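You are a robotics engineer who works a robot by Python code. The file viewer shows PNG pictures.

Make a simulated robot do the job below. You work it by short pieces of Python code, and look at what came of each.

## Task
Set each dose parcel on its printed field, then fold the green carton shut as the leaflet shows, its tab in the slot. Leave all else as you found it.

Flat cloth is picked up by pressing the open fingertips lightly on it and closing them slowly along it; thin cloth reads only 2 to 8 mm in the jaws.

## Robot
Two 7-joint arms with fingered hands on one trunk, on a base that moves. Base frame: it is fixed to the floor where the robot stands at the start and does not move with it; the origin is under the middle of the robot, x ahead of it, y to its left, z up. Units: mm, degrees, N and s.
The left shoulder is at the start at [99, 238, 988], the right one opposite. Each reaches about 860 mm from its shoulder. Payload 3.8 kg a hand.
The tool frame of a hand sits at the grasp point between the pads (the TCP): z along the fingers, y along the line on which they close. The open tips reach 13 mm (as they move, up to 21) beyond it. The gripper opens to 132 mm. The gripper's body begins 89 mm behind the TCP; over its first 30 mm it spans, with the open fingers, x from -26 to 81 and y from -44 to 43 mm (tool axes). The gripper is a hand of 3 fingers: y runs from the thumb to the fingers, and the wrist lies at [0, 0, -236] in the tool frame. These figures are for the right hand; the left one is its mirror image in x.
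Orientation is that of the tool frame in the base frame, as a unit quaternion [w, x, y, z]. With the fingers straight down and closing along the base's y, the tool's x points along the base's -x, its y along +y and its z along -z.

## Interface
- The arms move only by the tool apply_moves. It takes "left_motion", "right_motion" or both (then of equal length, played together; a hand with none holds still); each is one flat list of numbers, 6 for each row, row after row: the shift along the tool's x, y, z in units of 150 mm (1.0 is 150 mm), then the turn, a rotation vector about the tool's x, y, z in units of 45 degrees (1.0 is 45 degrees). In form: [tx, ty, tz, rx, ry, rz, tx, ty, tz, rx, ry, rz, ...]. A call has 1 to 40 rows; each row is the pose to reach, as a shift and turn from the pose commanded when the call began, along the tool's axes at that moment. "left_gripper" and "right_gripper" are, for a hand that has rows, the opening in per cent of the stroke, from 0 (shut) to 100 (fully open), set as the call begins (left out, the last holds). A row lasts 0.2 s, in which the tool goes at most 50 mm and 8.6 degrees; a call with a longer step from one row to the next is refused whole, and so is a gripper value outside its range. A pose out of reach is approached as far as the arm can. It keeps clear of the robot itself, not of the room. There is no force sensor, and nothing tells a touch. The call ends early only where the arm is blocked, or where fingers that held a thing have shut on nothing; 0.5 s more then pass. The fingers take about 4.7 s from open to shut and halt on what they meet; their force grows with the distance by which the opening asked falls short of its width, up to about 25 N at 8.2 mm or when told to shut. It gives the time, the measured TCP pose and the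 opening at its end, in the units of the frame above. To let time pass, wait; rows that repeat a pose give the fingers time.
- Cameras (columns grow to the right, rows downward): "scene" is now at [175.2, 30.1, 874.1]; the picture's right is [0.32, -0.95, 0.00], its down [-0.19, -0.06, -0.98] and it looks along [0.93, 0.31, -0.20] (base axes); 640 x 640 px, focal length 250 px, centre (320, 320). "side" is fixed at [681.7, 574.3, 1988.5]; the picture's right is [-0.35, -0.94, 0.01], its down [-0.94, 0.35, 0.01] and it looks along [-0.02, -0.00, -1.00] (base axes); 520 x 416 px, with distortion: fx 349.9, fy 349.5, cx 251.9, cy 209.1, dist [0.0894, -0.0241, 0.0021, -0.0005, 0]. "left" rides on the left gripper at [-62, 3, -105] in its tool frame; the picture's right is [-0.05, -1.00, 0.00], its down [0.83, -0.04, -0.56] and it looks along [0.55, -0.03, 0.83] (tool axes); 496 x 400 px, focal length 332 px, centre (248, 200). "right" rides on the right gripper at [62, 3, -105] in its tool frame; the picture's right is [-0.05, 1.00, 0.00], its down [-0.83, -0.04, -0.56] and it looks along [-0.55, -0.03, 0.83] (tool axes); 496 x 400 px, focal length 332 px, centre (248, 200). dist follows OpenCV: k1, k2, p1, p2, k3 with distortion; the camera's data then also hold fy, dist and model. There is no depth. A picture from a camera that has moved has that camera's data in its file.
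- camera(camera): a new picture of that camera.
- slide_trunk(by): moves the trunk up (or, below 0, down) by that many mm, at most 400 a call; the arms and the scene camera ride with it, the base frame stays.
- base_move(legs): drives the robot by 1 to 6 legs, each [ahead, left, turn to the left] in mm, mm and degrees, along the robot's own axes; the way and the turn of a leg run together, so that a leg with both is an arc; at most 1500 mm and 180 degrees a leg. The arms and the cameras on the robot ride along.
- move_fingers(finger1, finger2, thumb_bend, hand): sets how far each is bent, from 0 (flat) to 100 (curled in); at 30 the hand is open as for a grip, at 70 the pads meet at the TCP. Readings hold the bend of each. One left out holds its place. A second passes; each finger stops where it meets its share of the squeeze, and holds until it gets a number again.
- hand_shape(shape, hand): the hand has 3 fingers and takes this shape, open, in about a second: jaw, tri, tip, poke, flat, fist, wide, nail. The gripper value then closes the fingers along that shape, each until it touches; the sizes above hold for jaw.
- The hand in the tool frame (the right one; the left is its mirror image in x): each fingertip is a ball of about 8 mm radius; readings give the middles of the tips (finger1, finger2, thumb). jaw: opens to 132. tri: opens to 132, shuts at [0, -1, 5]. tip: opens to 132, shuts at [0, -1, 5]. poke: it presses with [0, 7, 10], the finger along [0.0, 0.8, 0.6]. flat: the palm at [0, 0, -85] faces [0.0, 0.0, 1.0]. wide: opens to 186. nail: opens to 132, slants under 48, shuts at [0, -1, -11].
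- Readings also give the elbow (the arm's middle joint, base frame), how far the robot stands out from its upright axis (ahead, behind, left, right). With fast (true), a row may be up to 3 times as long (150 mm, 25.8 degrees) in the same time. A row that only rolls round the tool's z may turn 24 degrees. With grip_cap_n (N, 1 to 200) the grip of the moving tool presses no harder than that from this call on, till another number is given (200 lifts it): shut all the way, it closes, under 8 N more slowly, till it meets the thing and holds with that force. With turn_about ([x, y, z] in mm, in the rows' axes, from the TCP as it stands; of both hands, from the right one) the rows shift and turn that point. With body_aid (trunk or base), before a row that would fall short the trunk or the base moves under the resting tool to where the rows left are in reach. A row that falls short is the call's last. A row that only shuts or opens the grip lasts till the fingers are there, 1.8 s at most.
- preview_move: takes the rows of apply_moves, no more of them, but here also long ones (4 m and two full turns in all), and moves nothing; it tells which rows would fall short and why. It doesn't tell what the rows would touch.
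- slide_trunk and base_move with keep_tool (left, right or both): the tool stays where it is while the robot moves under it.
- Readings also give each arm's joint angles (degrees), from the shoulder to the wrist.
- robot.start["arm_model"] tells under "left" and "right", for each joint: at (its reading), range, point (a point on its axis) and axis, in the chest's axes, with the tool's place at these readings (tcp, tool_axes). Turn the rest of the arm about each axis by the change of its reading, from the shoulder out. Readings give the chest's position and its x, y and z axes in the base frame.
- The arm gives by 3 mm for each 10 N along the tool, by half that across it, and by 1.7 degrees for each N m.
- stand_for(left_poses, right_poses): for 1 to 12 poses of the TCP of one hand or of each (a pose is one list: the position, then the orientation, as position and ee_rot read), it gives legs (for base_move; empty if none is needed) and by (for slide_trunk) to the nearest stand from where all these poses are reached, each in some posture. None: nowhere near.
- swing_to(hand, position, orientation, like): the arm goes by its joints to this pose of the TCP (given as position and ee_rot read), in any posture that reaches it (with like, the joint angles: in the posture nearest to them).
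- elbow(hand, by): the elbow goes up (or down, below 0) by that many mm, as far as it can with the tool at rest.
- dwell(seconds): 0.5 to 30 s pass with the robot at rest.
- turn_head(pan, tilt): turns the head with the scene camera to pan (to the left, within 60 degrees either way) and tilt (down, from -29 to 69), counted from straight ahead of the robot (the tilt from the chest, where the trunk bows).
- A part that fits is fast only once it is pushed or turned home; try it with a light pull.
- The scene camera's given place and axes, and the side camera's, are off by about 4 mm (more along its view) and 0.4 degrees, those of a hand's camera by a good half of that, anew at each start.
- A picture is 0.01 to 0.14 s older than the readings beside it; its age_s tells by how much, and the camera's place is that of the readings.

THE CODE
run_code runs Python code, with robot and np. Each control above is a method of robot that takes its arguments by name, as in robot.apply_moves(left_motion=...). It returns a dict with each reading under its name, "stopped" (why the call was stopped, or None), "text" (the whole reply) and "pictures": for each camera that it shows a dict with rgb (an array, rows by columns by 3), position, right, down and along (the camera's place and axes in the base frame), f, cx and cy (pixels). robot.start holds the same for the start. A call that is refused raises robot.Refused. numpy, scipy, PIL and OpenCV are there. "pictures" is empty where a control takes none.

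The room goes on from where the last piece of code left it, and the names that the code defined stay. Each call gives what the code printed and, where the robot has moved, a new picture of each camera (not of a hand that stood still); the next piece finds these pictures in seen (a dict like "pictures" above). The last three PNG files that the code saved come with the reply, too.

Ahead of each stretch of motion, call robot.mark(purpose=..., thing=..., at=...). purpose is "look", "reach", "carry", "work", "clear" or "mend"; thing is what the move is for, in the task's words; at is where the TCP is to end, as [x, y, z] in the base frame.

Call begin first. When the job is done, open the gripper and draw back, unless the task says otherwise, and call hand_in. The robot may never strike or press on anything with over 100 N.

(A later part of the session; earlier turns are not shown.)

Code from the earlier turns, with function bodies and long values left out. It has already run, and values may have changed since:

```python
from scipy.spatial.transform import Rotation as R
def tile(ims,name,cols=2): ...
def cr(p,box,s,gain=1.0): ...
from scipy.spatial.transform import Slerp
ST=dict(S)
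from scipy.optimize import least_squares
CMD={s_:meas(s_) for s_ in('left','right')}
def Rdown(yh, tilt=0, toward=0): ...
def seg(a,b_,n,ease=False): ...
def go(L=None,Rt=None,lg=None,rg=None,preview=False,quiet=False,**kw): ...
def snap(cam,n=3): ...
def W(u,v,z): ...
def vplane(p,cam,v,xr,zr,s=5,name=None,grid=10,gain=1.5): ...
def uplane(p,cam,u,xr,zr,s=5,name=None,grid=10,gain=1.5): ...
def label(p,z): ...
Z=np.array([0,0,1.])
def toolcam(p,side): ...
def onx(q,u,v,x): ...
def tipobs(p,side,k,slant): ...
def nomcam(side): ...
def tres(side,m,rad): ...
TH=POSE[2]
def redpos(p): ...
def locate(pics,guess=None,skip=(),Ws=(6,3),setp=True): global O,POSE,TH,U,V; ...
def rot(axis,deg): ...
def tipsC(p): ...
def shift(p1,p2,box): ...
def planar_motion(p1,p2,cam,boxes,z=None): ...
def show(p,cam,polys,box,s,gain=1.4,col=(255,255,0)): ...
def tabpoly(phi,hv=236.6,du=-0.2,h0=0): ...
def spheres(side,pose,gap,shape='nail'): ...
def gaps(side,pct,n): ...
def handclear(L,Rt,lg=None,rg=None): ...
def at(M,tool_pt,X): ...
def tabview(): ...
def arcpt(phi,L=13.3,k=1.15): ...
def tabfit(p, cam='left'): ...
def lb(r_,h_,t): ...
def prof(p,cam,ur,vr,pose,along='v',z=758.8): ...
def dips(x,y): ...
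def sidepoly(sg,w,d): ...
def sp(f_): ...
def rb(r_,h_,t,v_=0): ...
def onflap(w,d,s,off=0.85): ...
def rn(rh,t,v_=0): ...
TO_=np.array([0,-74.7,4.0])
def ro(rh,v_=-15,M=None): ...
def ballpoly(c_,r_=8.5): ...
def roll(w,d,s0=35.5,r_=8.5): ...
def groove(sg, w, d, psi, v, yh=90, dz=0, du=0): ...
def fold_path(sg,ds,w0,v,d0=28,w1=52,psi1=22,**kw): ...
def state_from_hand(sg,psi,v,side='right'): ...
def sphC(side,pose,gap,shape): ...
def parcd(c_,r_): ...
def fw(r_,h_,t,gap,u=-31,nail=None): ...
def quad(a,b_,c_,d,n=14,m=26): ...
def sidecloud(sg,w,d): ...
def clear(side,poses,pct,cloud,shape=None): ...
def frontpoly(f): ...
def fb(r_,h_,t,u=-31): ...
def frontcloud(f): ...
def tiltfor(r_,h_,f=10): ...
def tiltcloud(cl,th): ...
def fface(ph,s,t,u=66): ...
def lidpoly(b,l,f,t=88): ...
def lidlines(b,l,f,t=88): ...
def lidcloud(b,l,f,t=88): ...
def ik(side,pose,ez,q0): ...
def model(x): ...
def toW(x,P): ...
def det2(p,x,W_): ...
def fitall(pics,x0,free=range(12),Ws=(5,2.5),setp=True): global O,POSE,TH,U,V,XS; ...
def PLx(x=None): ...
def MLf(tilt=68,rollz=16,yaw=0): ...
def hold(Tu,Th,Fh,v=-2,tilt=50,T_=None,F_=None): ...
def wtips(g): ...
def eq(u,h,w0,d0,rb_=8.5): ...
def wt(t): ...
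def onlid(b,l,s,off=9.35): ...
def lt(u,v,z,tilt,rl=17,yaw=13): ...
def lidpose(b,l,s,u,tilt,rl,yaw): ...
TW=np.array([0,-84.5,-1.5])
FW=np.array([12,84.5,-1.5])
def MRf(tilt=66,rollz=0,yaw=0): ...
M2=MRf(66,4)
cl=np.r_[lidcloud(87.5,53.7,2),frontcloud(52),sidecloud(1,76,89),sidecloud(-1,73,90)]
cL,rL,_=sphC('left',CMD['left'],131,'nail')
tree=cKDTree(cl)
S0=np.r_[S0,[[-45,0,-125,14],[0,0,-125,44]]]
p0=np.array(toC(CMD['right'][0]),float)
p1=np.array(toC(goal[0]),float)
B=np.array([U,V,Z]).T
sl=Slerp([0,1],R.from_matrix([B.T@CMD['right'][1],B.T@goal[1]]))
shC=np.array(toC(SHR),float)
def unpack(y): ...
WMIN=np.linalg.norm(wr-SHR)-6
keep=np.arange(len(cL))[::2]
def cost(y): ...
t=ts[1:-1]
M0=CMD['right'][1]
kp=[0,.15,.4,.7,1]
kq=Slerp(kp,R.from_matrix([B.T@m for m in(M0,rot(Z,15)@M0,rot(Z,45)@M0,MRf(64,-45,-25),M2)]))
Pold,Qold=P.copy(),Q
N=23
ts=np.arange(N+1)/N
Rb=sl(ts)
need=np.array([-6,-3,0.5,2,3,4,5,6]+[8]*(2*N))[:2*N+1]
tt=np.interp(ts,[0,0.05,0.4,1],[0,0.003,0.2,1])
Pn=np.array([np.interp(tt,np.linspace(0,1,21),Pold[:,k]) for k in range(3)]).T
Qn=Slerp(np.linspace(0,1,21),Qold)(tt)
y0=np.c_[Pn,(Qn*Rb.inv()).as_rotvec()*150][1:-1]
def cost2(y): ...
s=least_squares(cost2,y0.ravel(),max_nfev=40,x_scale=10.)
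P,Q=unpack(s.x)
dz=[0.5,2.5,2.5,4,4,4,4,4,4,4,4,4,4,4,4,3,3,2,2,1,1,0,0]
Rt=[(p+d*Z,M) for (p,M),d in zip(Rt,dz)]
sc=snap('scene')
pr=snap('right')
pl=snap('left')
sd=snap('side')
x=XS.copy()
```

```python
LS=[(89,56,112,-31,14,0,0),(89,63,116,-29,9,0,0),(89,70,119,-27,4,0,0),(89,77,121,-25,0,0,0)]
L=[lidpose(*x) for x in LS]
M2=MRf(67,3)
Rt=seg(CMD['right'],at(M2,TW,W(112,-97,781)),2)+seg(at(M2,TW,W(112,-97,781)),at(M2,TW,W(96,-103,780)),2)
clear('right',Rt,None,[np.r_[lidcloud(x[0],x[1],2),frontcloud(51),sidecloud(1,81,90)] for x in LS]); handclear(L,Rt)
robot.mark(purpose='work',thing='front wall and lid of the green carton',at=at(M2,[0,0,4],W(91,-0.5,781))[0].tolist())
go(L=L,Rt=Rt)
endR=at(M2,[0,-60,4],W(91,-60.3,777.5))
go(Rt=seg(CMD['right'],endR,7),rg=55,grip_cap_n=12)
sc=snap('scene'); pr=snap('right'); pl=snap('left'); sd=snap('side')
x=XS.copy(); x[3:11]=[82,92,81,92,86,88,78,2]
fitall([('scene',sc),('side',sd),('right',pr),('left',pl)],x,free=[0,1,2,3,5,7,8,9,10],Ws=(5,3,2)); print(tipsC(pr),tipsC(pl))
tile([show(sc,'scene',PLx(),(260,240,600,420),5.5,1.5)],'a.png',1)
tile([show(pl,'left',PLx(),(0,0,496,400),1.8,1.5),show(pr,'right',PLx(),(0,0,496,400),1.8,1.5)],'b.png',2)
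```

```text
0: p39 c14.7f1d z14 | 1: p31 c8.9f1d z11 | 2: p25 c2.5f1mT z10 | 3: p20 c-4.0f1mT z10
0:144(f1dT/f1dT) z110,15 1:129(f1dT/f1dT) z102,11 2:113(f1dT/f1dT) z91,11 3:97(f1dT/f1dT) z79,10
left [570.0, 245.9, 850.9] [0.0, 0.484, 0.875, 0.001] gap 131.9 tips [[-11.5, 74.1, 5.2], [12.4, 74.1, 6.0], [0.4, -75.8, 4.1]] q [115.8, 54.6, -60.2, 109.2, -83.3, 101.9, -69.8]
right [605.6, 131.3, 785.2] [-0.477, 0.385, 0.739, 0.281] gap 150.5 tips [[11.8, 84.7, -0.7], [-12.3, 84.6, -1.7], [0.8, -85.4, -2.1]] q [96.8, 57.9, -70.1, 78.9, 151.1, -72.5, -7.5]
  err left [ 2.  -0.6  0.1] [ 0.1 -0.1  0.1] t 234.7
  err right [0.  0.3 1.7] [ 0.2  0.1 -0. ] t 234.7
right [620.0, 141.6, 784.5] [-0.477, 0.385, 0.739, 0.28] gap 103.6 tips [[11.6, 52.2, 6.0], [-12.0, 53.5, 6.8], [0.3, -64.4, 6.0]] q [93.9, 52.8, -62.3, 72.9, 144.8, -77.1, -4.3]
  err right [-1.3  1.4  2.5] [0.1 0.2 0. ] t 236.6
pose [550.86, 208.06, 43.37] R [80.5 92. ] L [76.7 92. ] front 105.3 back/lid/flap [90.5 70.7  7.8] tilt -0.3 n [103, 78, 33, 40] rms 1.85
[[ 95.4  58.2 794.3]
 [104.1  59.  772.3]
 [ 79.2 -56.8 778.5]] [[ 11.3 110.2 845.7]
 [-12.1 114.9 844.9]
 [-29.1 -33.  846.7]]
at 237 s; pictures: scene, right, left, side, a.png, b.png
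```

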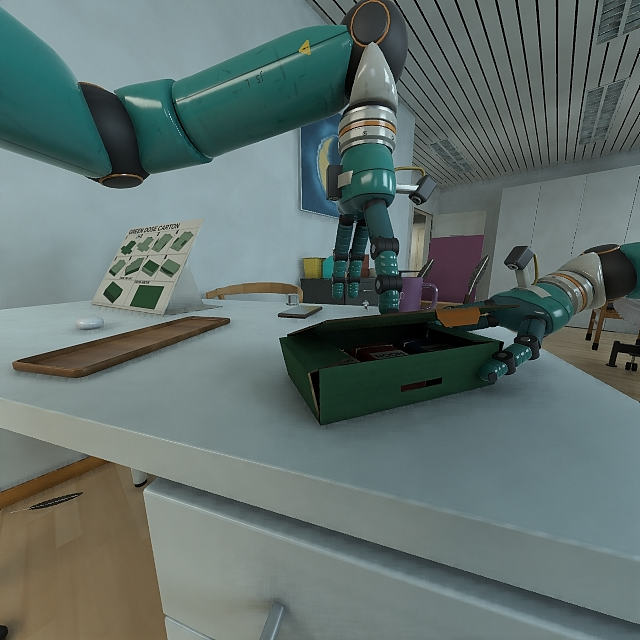

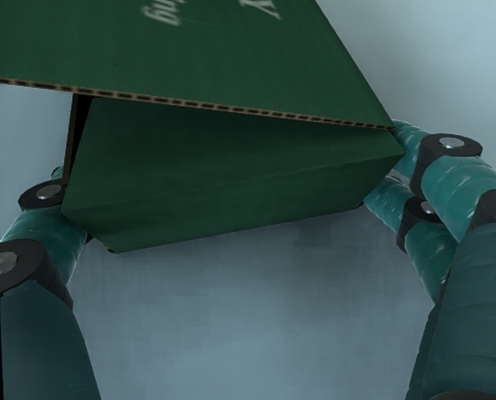

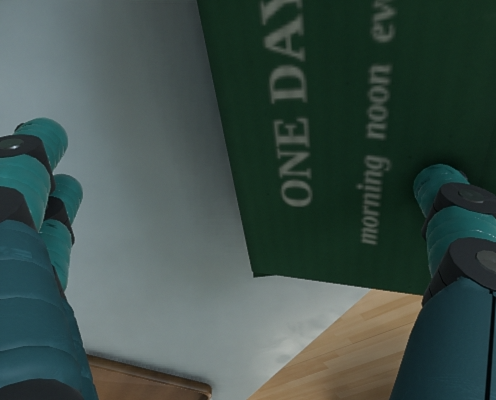

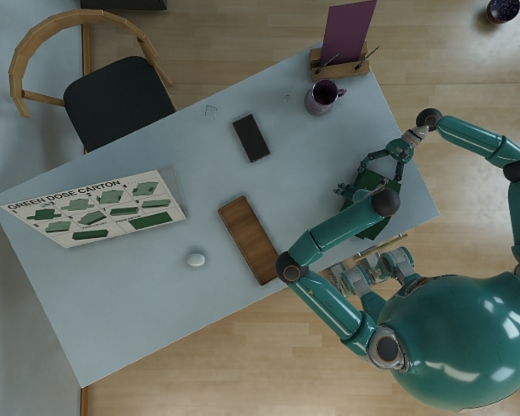

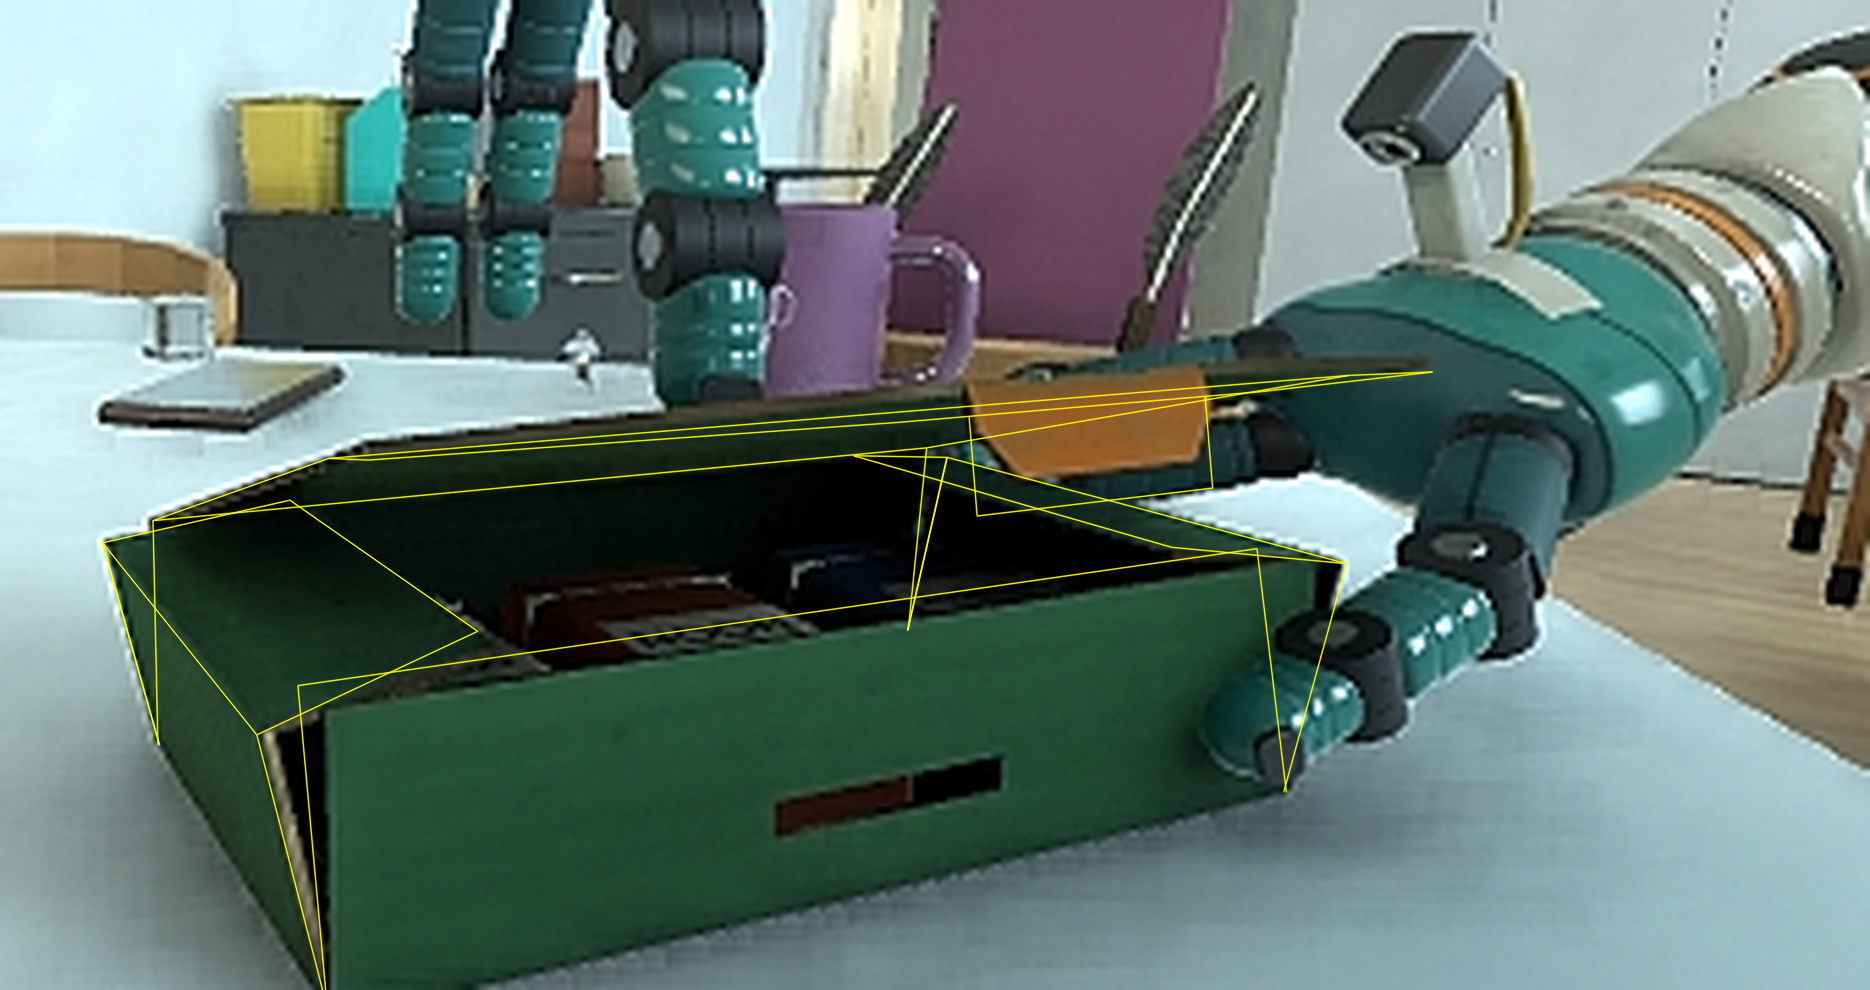

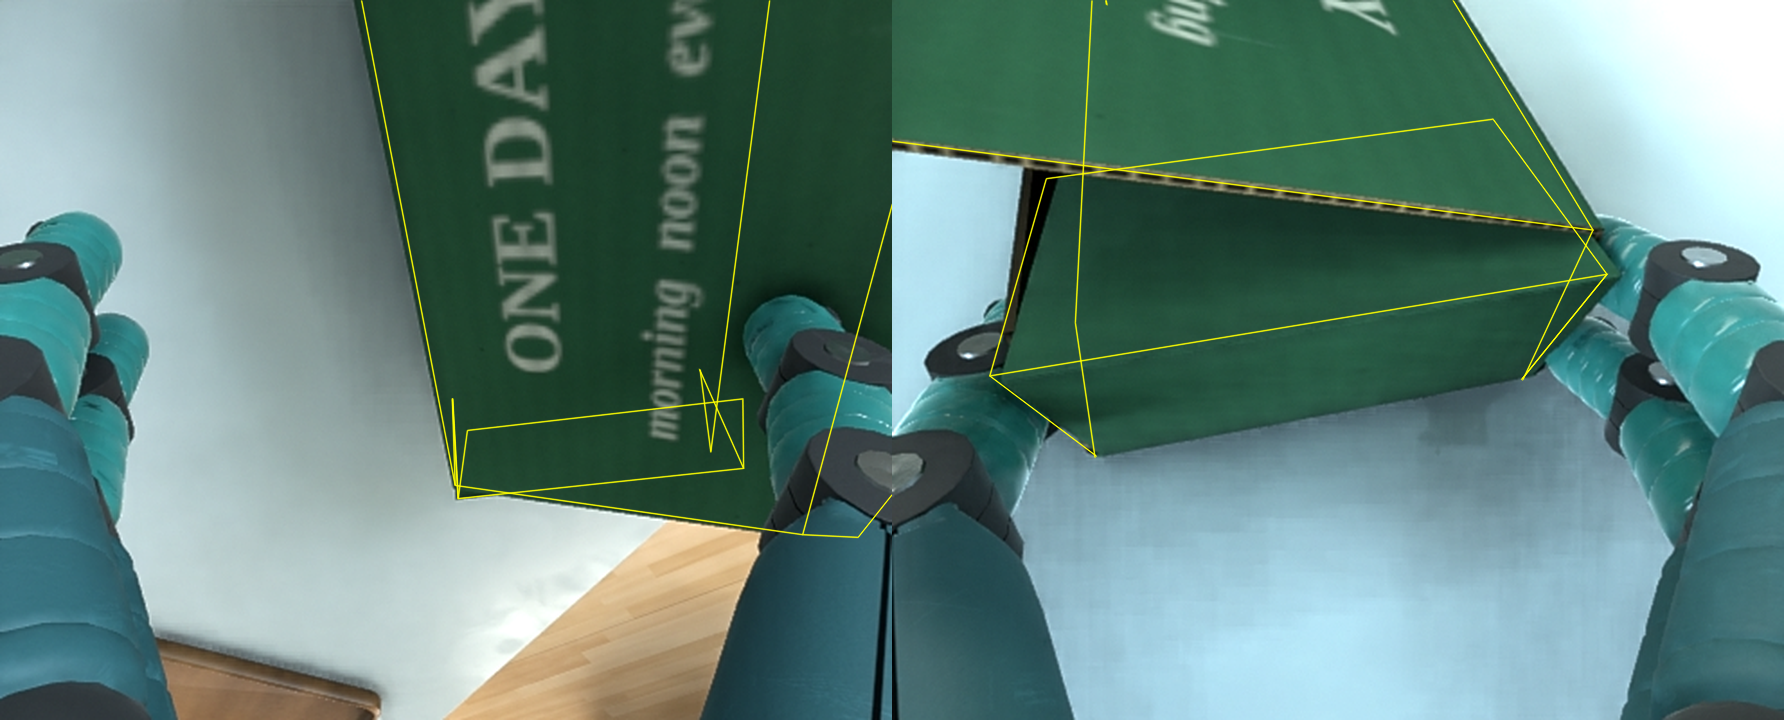

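```python
sc=snap('scene'); pr=snap('right'); pl=snap('left'); sd=snap('side')
x=XS.copy(); x[3:11]=[81,92,78,92,89,89,71,0]
fitall([('scene',sc),('side',sd),('right',pr),('left',pl)],x,free=[0,1,2,3,5,8,9],Ws=(3,2)); print(tipsC(pr),tipsC(pl),ST['time_s'])
def ltx(u,v,h,pitch=0,yaw=0,T_=TO_): return at(rot(Z,yaw)@Rdown(TH,pitch,TH),T_,W(u,v,760.2+h))
L=[]
for i,(l,s_) in enumerate([(73,89),(75.5,93),(78,98),(80,103),(82,108),(84,113),(85.5,118),(87,122)]):
    v,h=onlid(89,l,s_); L.append(ltx(-28+i,v,h,0,-11.4*(1-(i+1)/8)))
clear('left',L,None,lidcloud(89,87,0)); handclear(L,None)
robot.mark(purpose='work',thing='lid of the green carton',at=L[-1][0].tolist())
go(L=L)
sc=snap('scene'); pr=snap('right'); pl=snap('left'); sd=snap('side')
x=XS.copy(); x[3:11]=[82,94,79,96,89,89,87,2]
fitall([('scene',sc),('side',sd),('right',pr),('left',pl)],x,free=[0,1,2,3,5,8,9],Ws=(5,3,2)); print(tipsC(pr),tipsC(pl))
tile([show(sc,'scene',PLx(),(260,260,600,440),5.5,1.5)],'a.png',1)
tile([show(pl,'left',PLx(),(0,0,496,400),1.8,1.5),show(pr,'right',PLx(),(0,0,496,400),1.8,1.5)],'b.png',2)
```

```text
pose [550.79, 208.09, 43.45] R [80.4 92. ] L [78. 92.] front 89.0 back/lid/flap [90.1 71.2  0. ] tilt -0.3 n [131, 92, 33, 33] rms 1.87
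[[ 95.5  58.1 794.3]
 [104.2  58.9 772.3]
 [ 79.2 -56.8 778.5]] [[ 11.6 110.2 845.7]
 [-11.9 114.9 844.9]
 [-29.1 -32.9 846.7]] 236.6
0: p48 c21.6thdT z77 | 1: p46 c18.7thdT z74 | 2: p44 c15.5thdT z72 | 3: p42 c12.8thdT z69 | 4: p42 c9.8thdT z67 | 5: p41 c6.2thdT z63 | 6: p42 c3.5thdT z61 | 7: p42 c0.4thdT z58
0:99(f1dT/f1dT) z77,5 1:98(f1dT/f1dT) z75,5 2:97(f1dT/f1dT) z72,5 3:97(f1dT/f1dT) z70,5 4:96(f1dT/f1dT) z67,5 5:97(f1dT/f1dT) z64,5 6:97(f1dT/f1dT) z61,5 7:99(f1dT/f1dT) z59,5
left [540.9, 226.1, 829.2] [0.001, 0.395, 0.918, -0.003] gap 132.2 tips [[-11.5, 74.1, 5.2], [12.4, 74.1, 6.0], [-0.2, -73.9, 5.0]] q [114.0, 52.9, -61.4, 115.0, -84.6, 99.5, -51.9]
  err left [ 1.1 -0.5 -1.1] [-0.4  0.  -0. ] t 238.8
pose [551.47, 205.87, 44.31] R [80.7 94. ] L [77.6 96. ] front 89.0 back/lid/flap [90.6 85.   2. ] tilt -0.3 n [109, 73, 39, 42] rms 1.89
[[ 96.2  58.8 796.2]
 [106.   58.5 772.6]
 [ 78.7 -60.9 778.8]] [[-10.3  81.1 823.4]
 [-34.2  81.5 822.5]
 [-23.9 -66.7 824.2]]
at 239 s; pictures: scene, right, left, side, a.png, b.png
```

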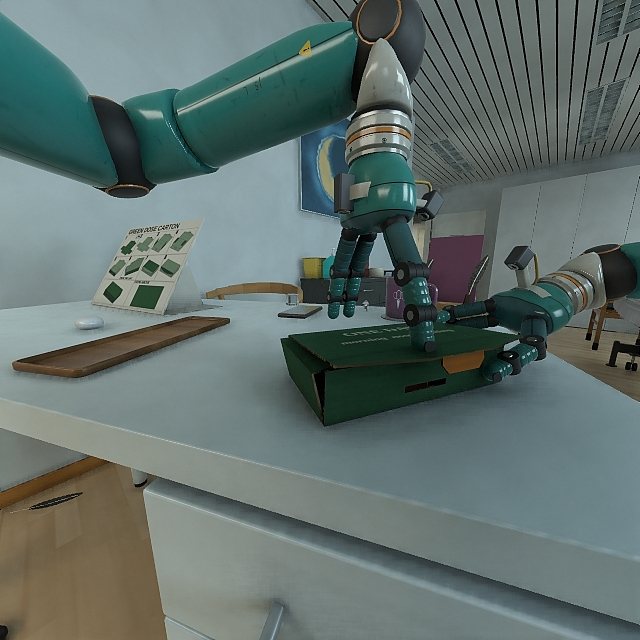

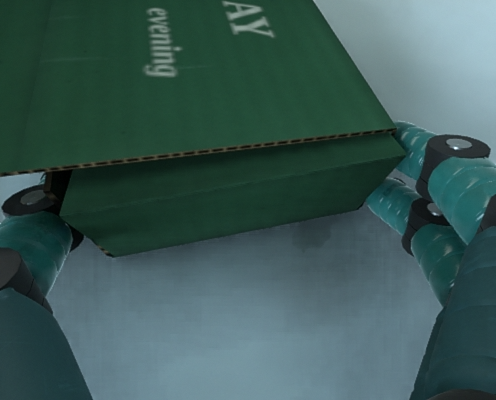

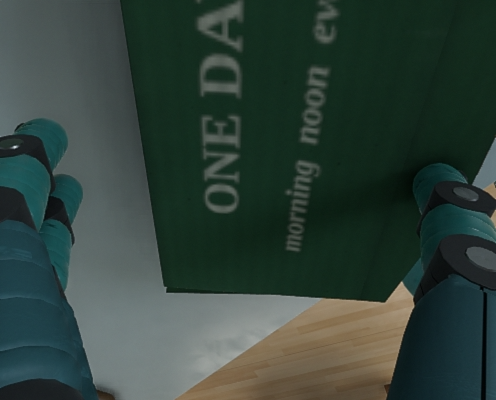

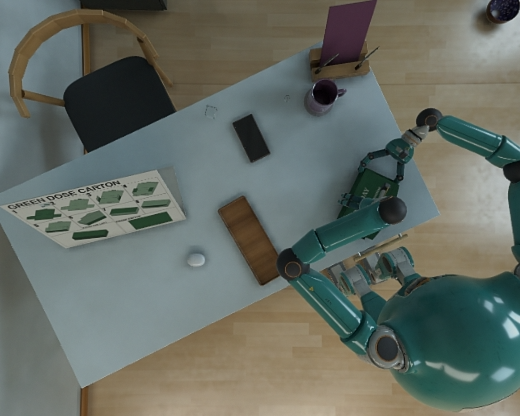

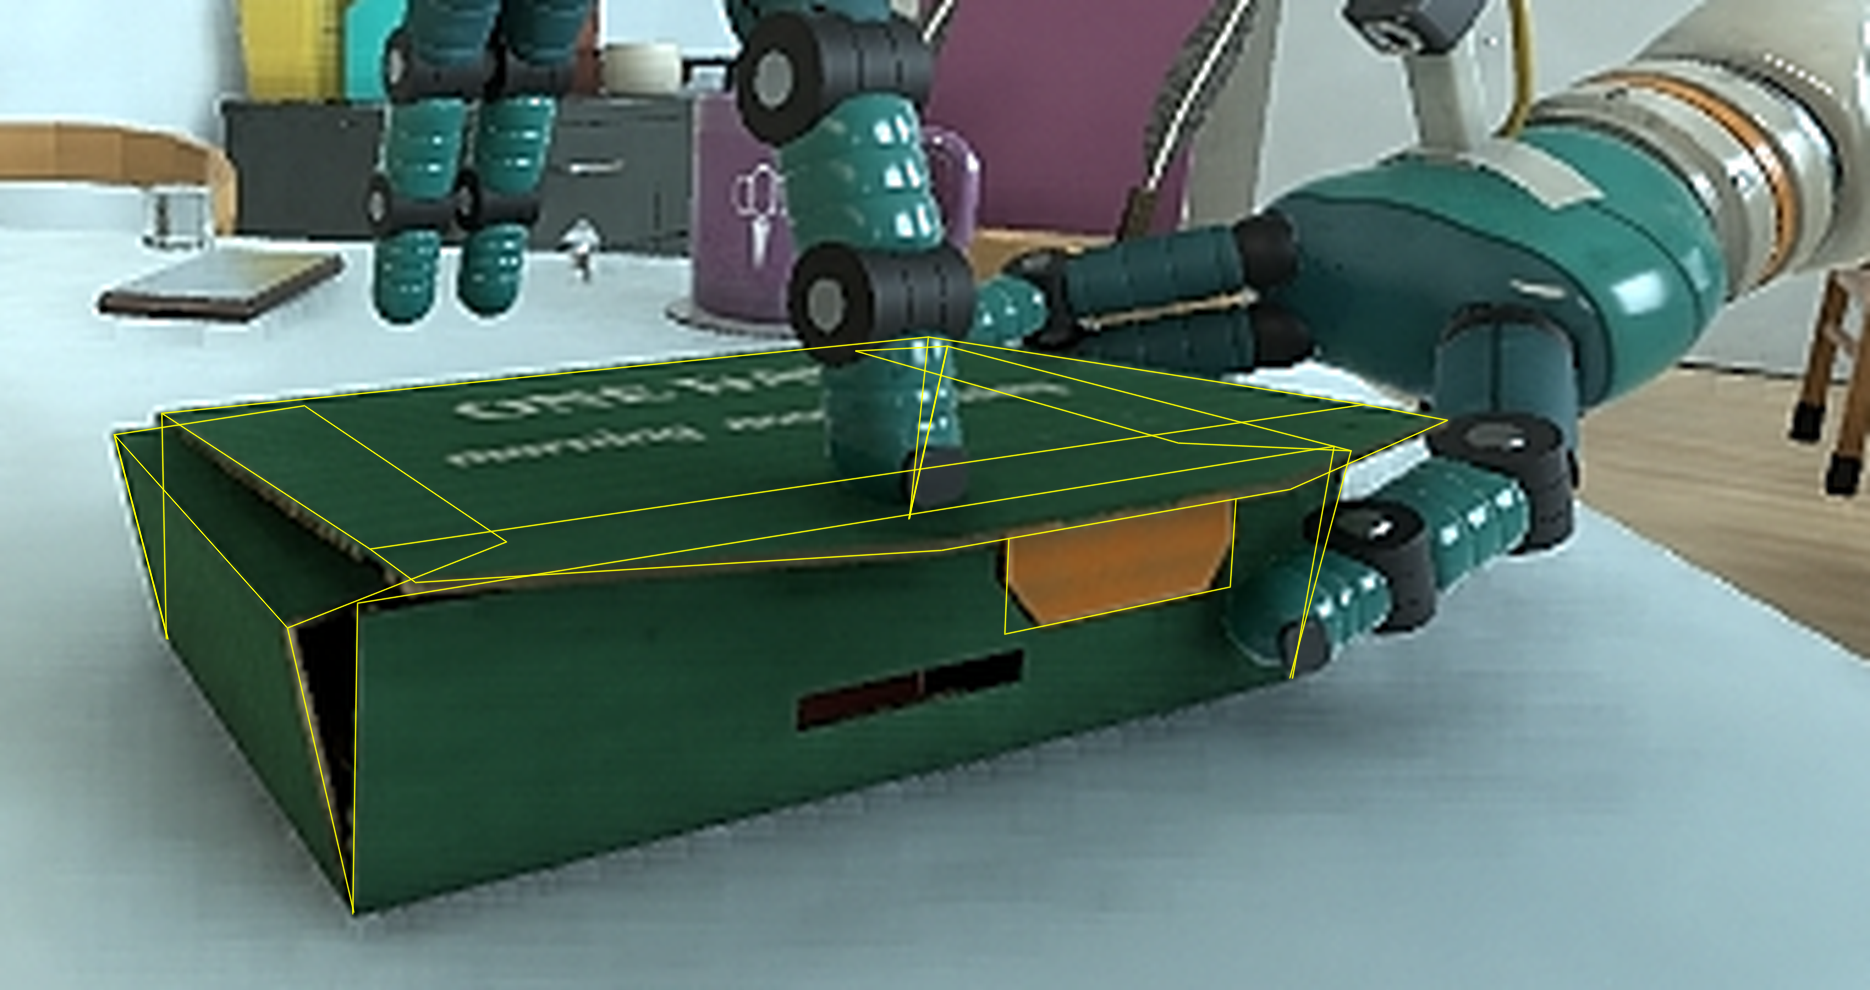

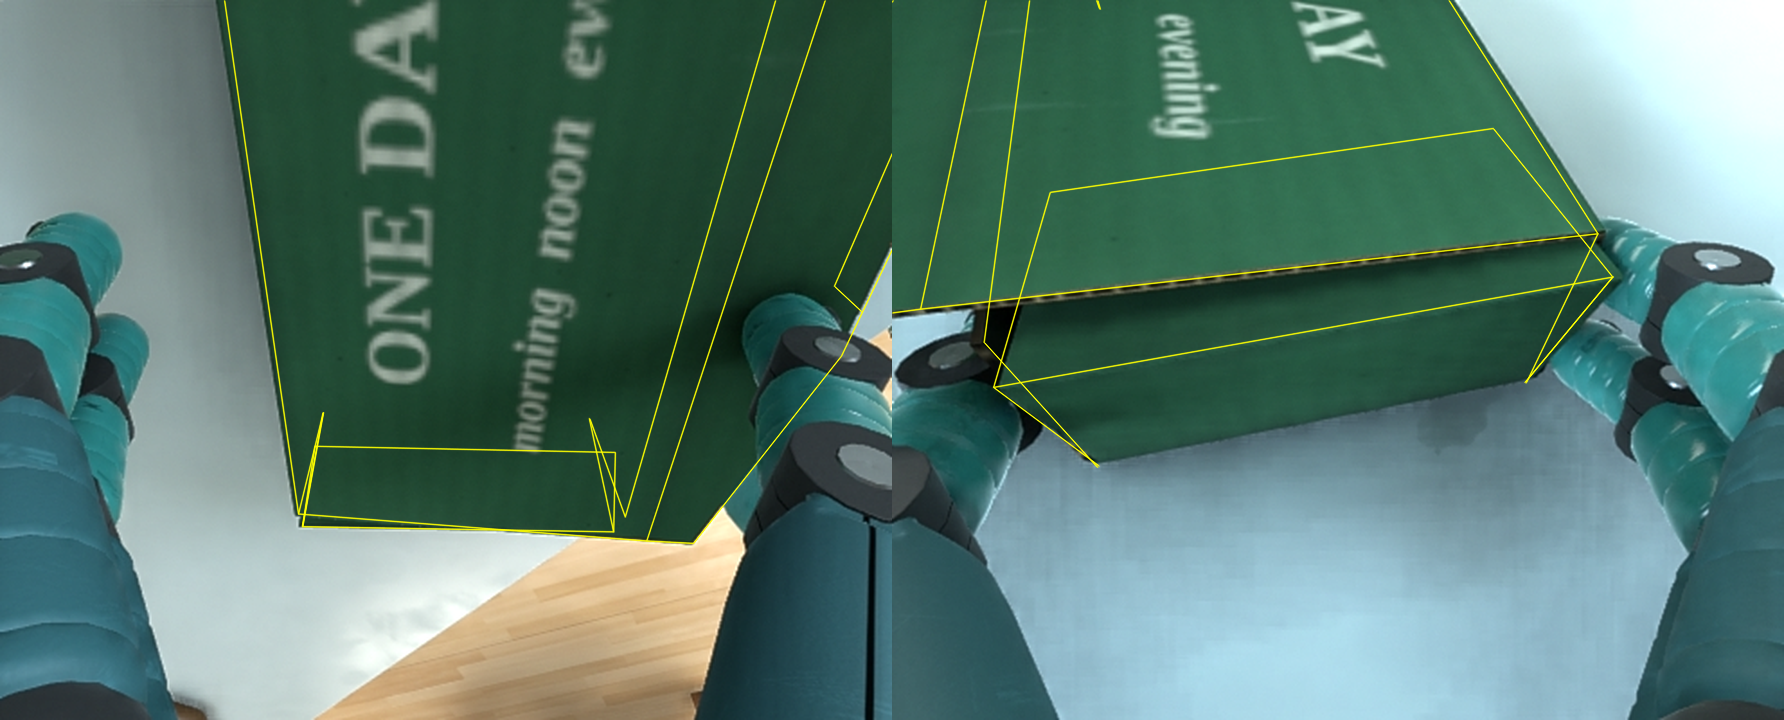

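```python
def Tg(g): return np.array([0,-g/2-8.9,4.5])
L=[ltx(-23,v,h,0,0,Tg(g)) for v,h,g in[(-70,62,128),(-73,60,123),(-75.5,57,121.5),(-77,53,121.5),(-78,49,121.5),(-78.6,45,121.5),(-78.8,41,121.5)]]
robot.mark(purpose='work',thing='lid flap and tab of the green carton',at=ltx(-23,-64.5,27,0,0,Tg(107))[0].tolist())
go(L=L,Rt=[CMD['right']],lg=92,rg=53,grip_cap_n=16)
sc=snap('scene'); pr=snap('right'); pl=snap('left'); sd=snap('side')
x=XS.copy(); x[3:11]=[82,96,79,98,89,90,90,38]
fitall([('scene',sc),('side',sd),('right',pr),('left',pl)],x,free=[0,1,2,3,5,8,9],Ws=(3,2)); print(tipsC(pr),tipsC(pl))
tile([show(sc,'scene',PLx(),(260,300,600,440),5.5,1.5),cr(sc,(260,300,600,440),5.5,1.9)],'a.png',1)
tile([show(pl,'left',PLx(),(0,0,496,400),1.8,1.5),show(pr,'right',PLx(),(0,0,496,400),1.8,1.5)],'b.png',2)
```

```text
left [530.9, 215.7, 807.8] [0.002, 0.389, 0.921, -0.006] gap 122.2 tips [[-11.7, 69.5, 4.7], [11.8, 68.5, 6.0], [0.2, -74.1, 2.3]] q [112.2, 51.1, -62.7, 116.5, -87.0, 97.8, -48.8]
right [621.0, 141.4, 785.0] [-0.475, 0.385, 0.739, 0.283] gap 99.1 tips [[12.6, 53.6, 4.3], [-12.0, 54.8, 5.3], [0.0, -70.0, 2.9]] q [93.7, 52.9, -62.1, 73.0, 144.8, -76.9, -4.6]
  err left [ 2.  -0.2  2.1] [-0.7  0.1 -0.1] t 240.7
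  err right [-0.3  1.2  3. ] [ 0.2 -0.1 -0.2] t 240.7
pose [553.46, 205.66, 44.54] R [82.5 96. ] L [73. 98.] front 89.0 back/lid/flap [96.7 82.7 38. ] tilt -0.3 n [83, 74, 35, 30] rms 2.53
[[ 95.3  57.  796.8]
 [104.3  57.6 773.8]
 [ 76.9 -64.6 779.2]] [[-11.   60.7 802.5]
 [-34.5  59.8 801. ]
 [-23.8 -82.8 806.2]]
at 242 s; pictures: scene, left, side, a.png, b.png
```

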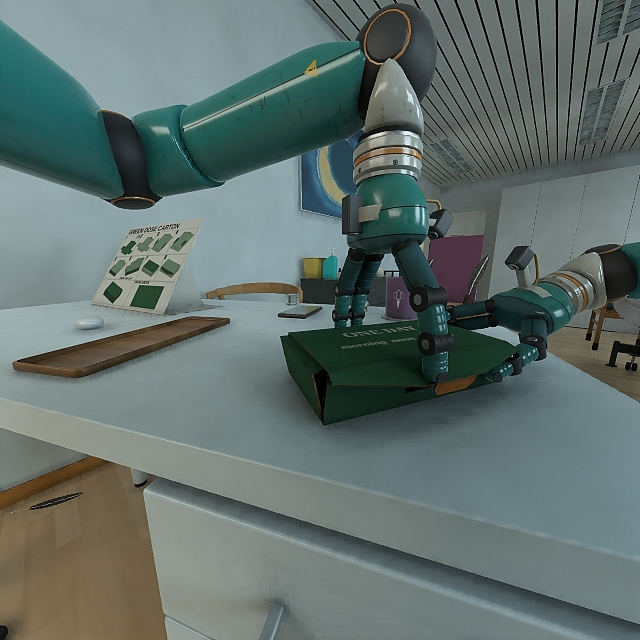

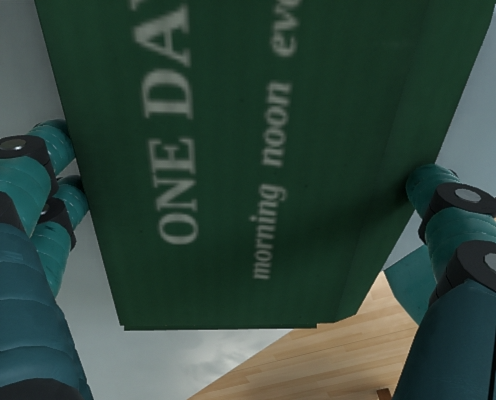

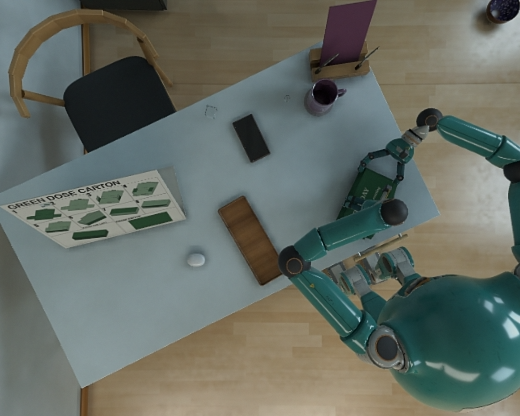

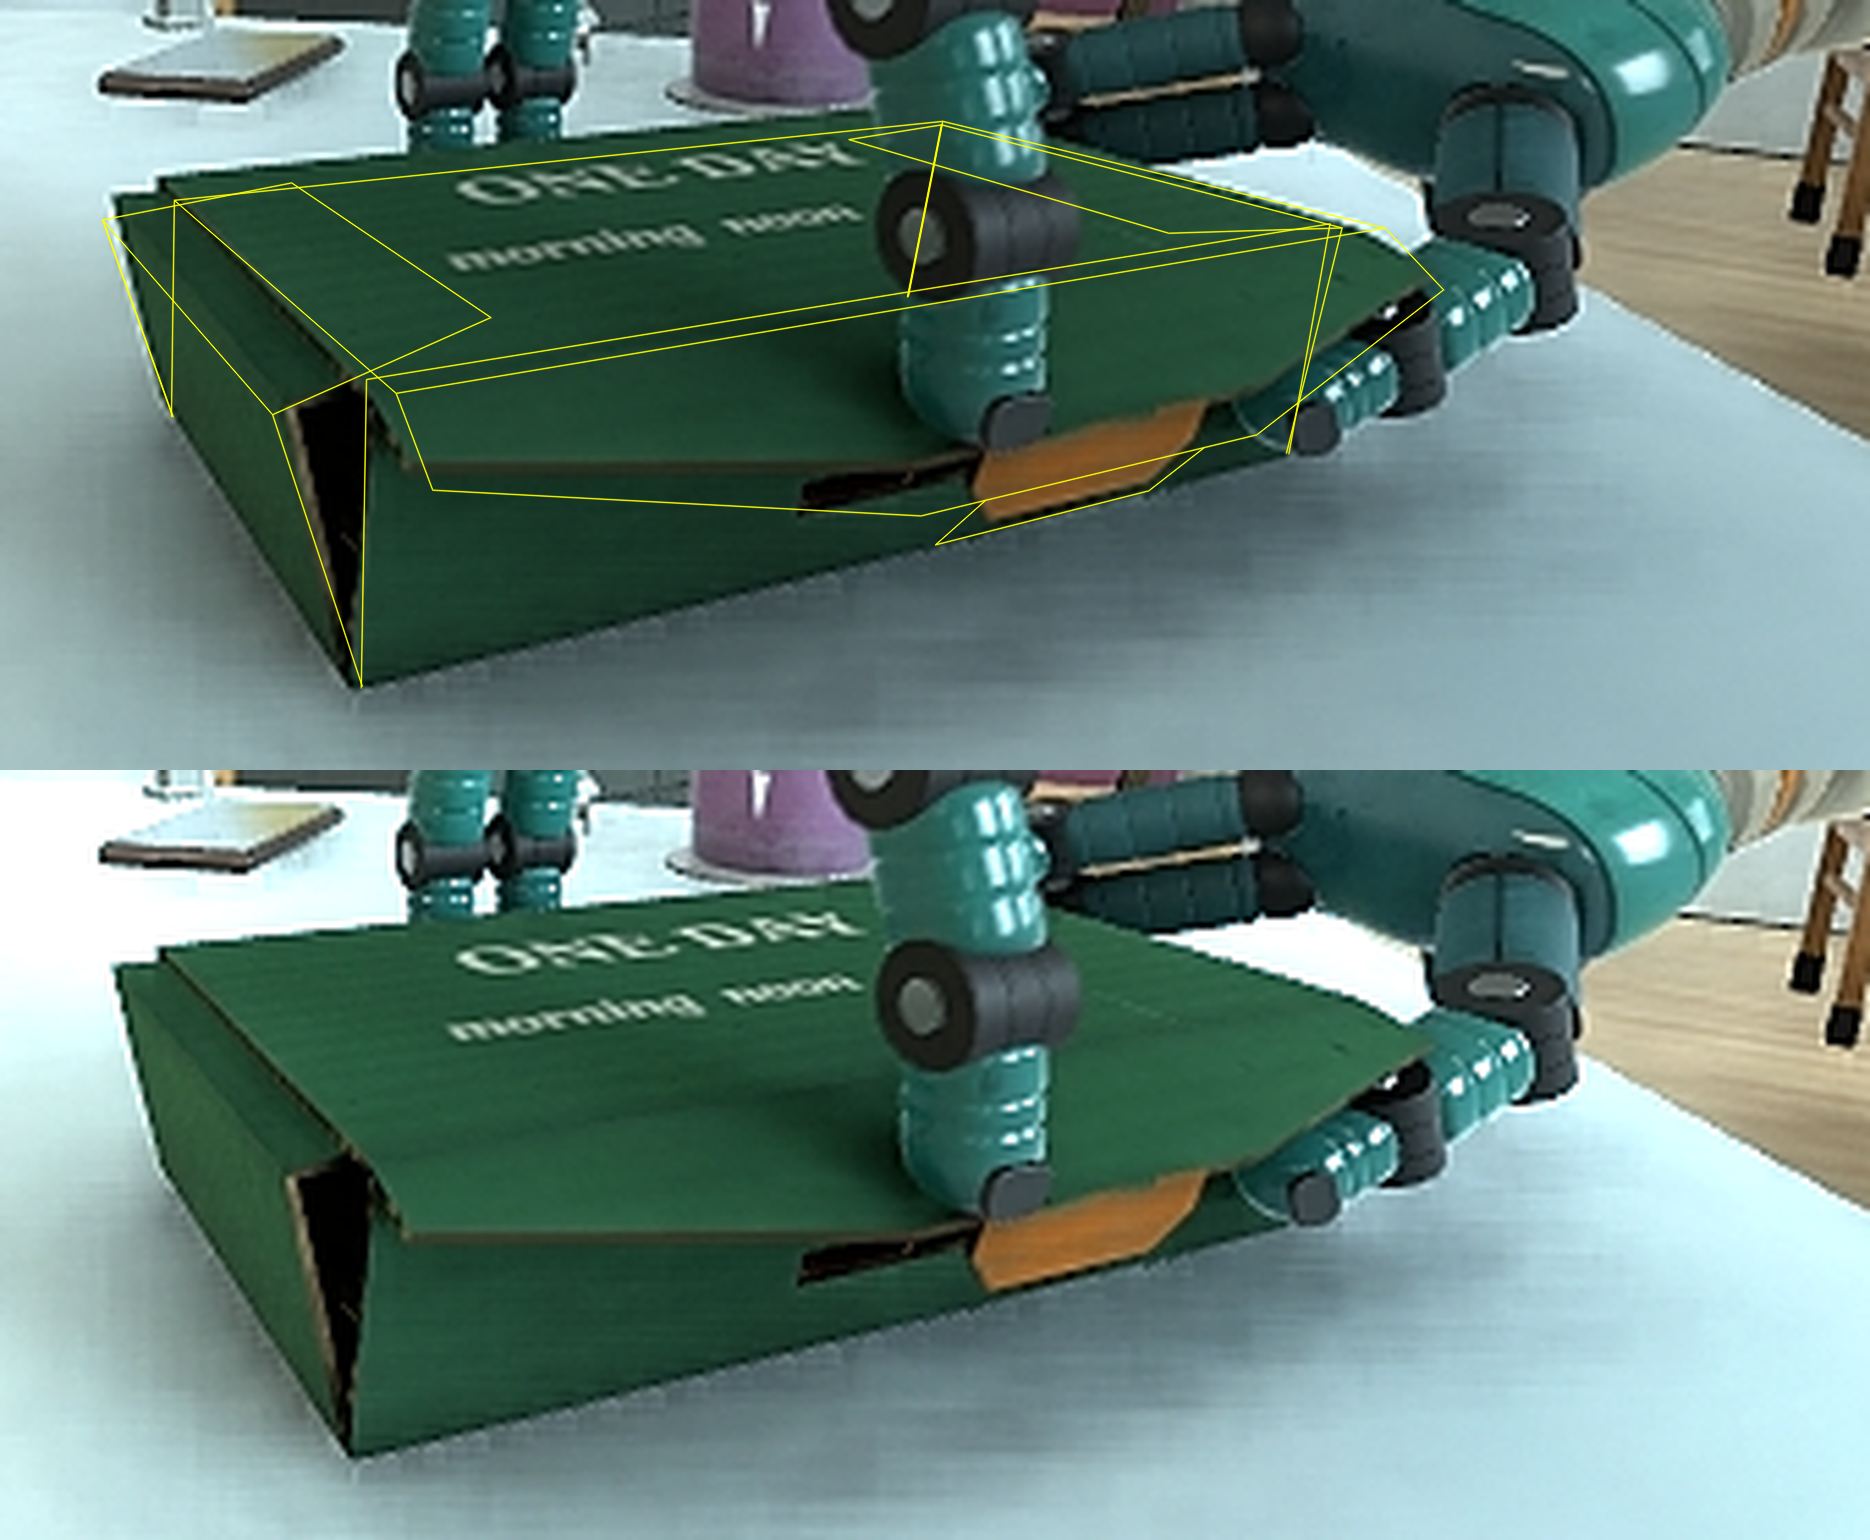

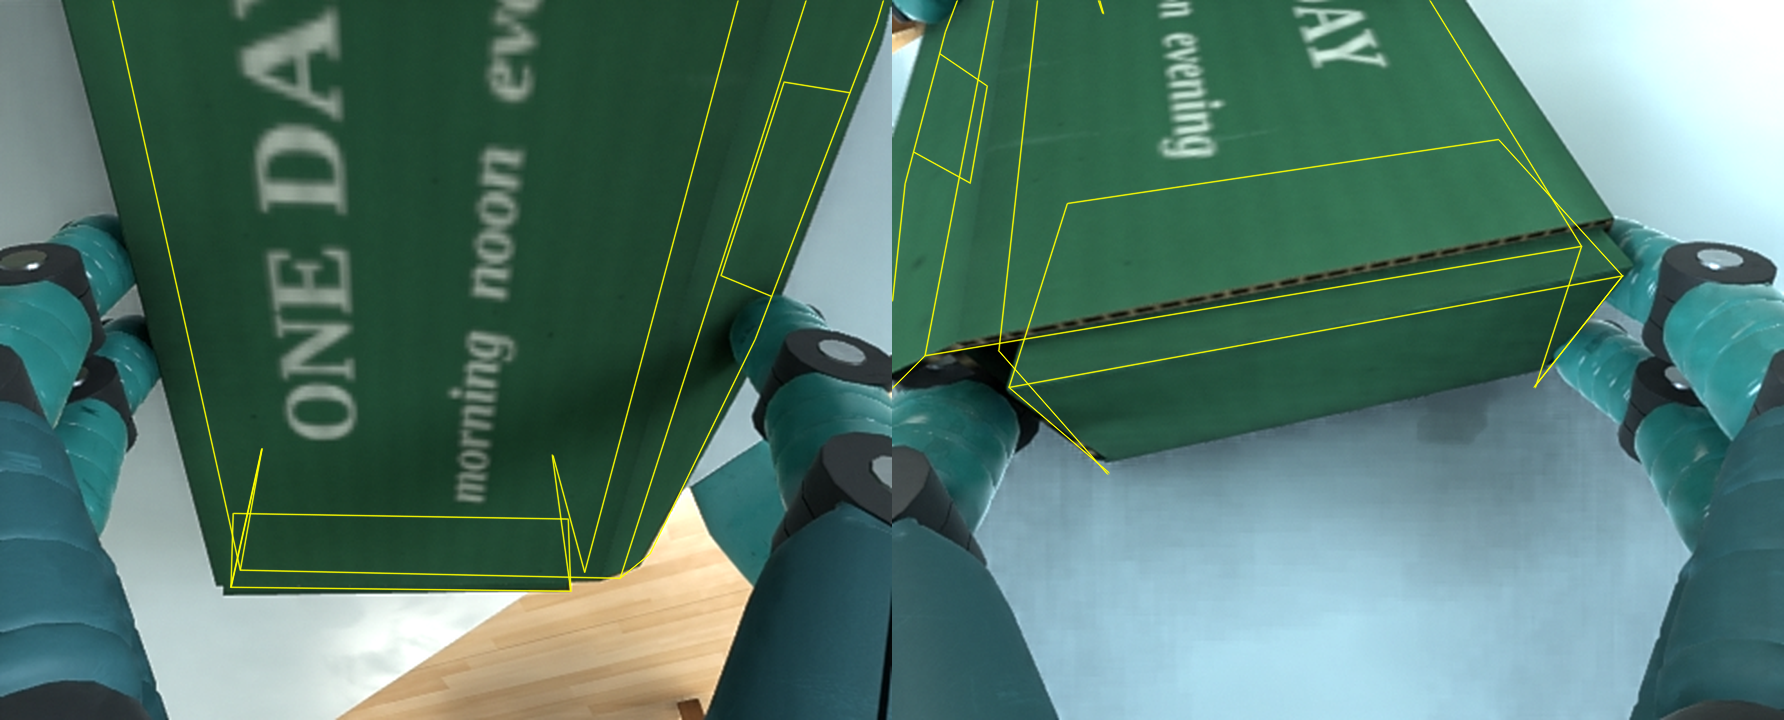

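```python
def tiltcloud(cl,th):
    c_,s_=np.cos(np.radians(th)),np.sin(np.radians(th)); pv=50.3 if th>0 else -50.5; q=cl-[0,pv,0]
    return np.c_[q[:,0],pv+q[:,1]*c_+q[:,2]*s_,-q[:,1]*s_+q[:,2]*c_]
x=XS.copy(); x[3:12]=[82,96,78,98,87,90,90,22,-2.5]
fitall([('scene',sc),('side',sd),('right',pr),('left',pl)],x,free=[0,1,2,3,5,8,9,10,11],Ws=(4,3,2)); print(tipsC(pr),tipsC(pl),ST['left_bend'],ST['right_bend'])
tile([show(sc,'scene',PLx(),(260,300,600,440),5.5,1.5)],'a.png',1)
tile([show(pl,'left',PLx(),(0,0,496,400),1.8,1.5),show(pr,'right',PLx(),(0,0,496,400),1.8,1.5)],'b.png',2)
tile([cr(sc,(300,360,350,430),12,2.8),cr(pr,(0,150,130,280),7,2.8)],'c.png',2)
```

```text
pose [551.82, 206.63, 44.49] R [81.1 96. ] L [80.8 98. ] front 87.0 back/lid/flap [90.  89.1 28.8] tilt -3.1 n [99, 72, 36, 49] rms 2.16
[[ 97.1  57.6 796.8]
 [106.1  58.2 773.8]
 [ 78.8 -64.  779.2]] [[ -9.2  61.2 802.5]
 [-32.7  60.3 801. ]
 [-21.9 -82.3 806.2]] [33.0, 33.0, 33.0] [42.0, 42.0, 36.0]
at 242 s; pictures: a.png, b.png, c.png
```

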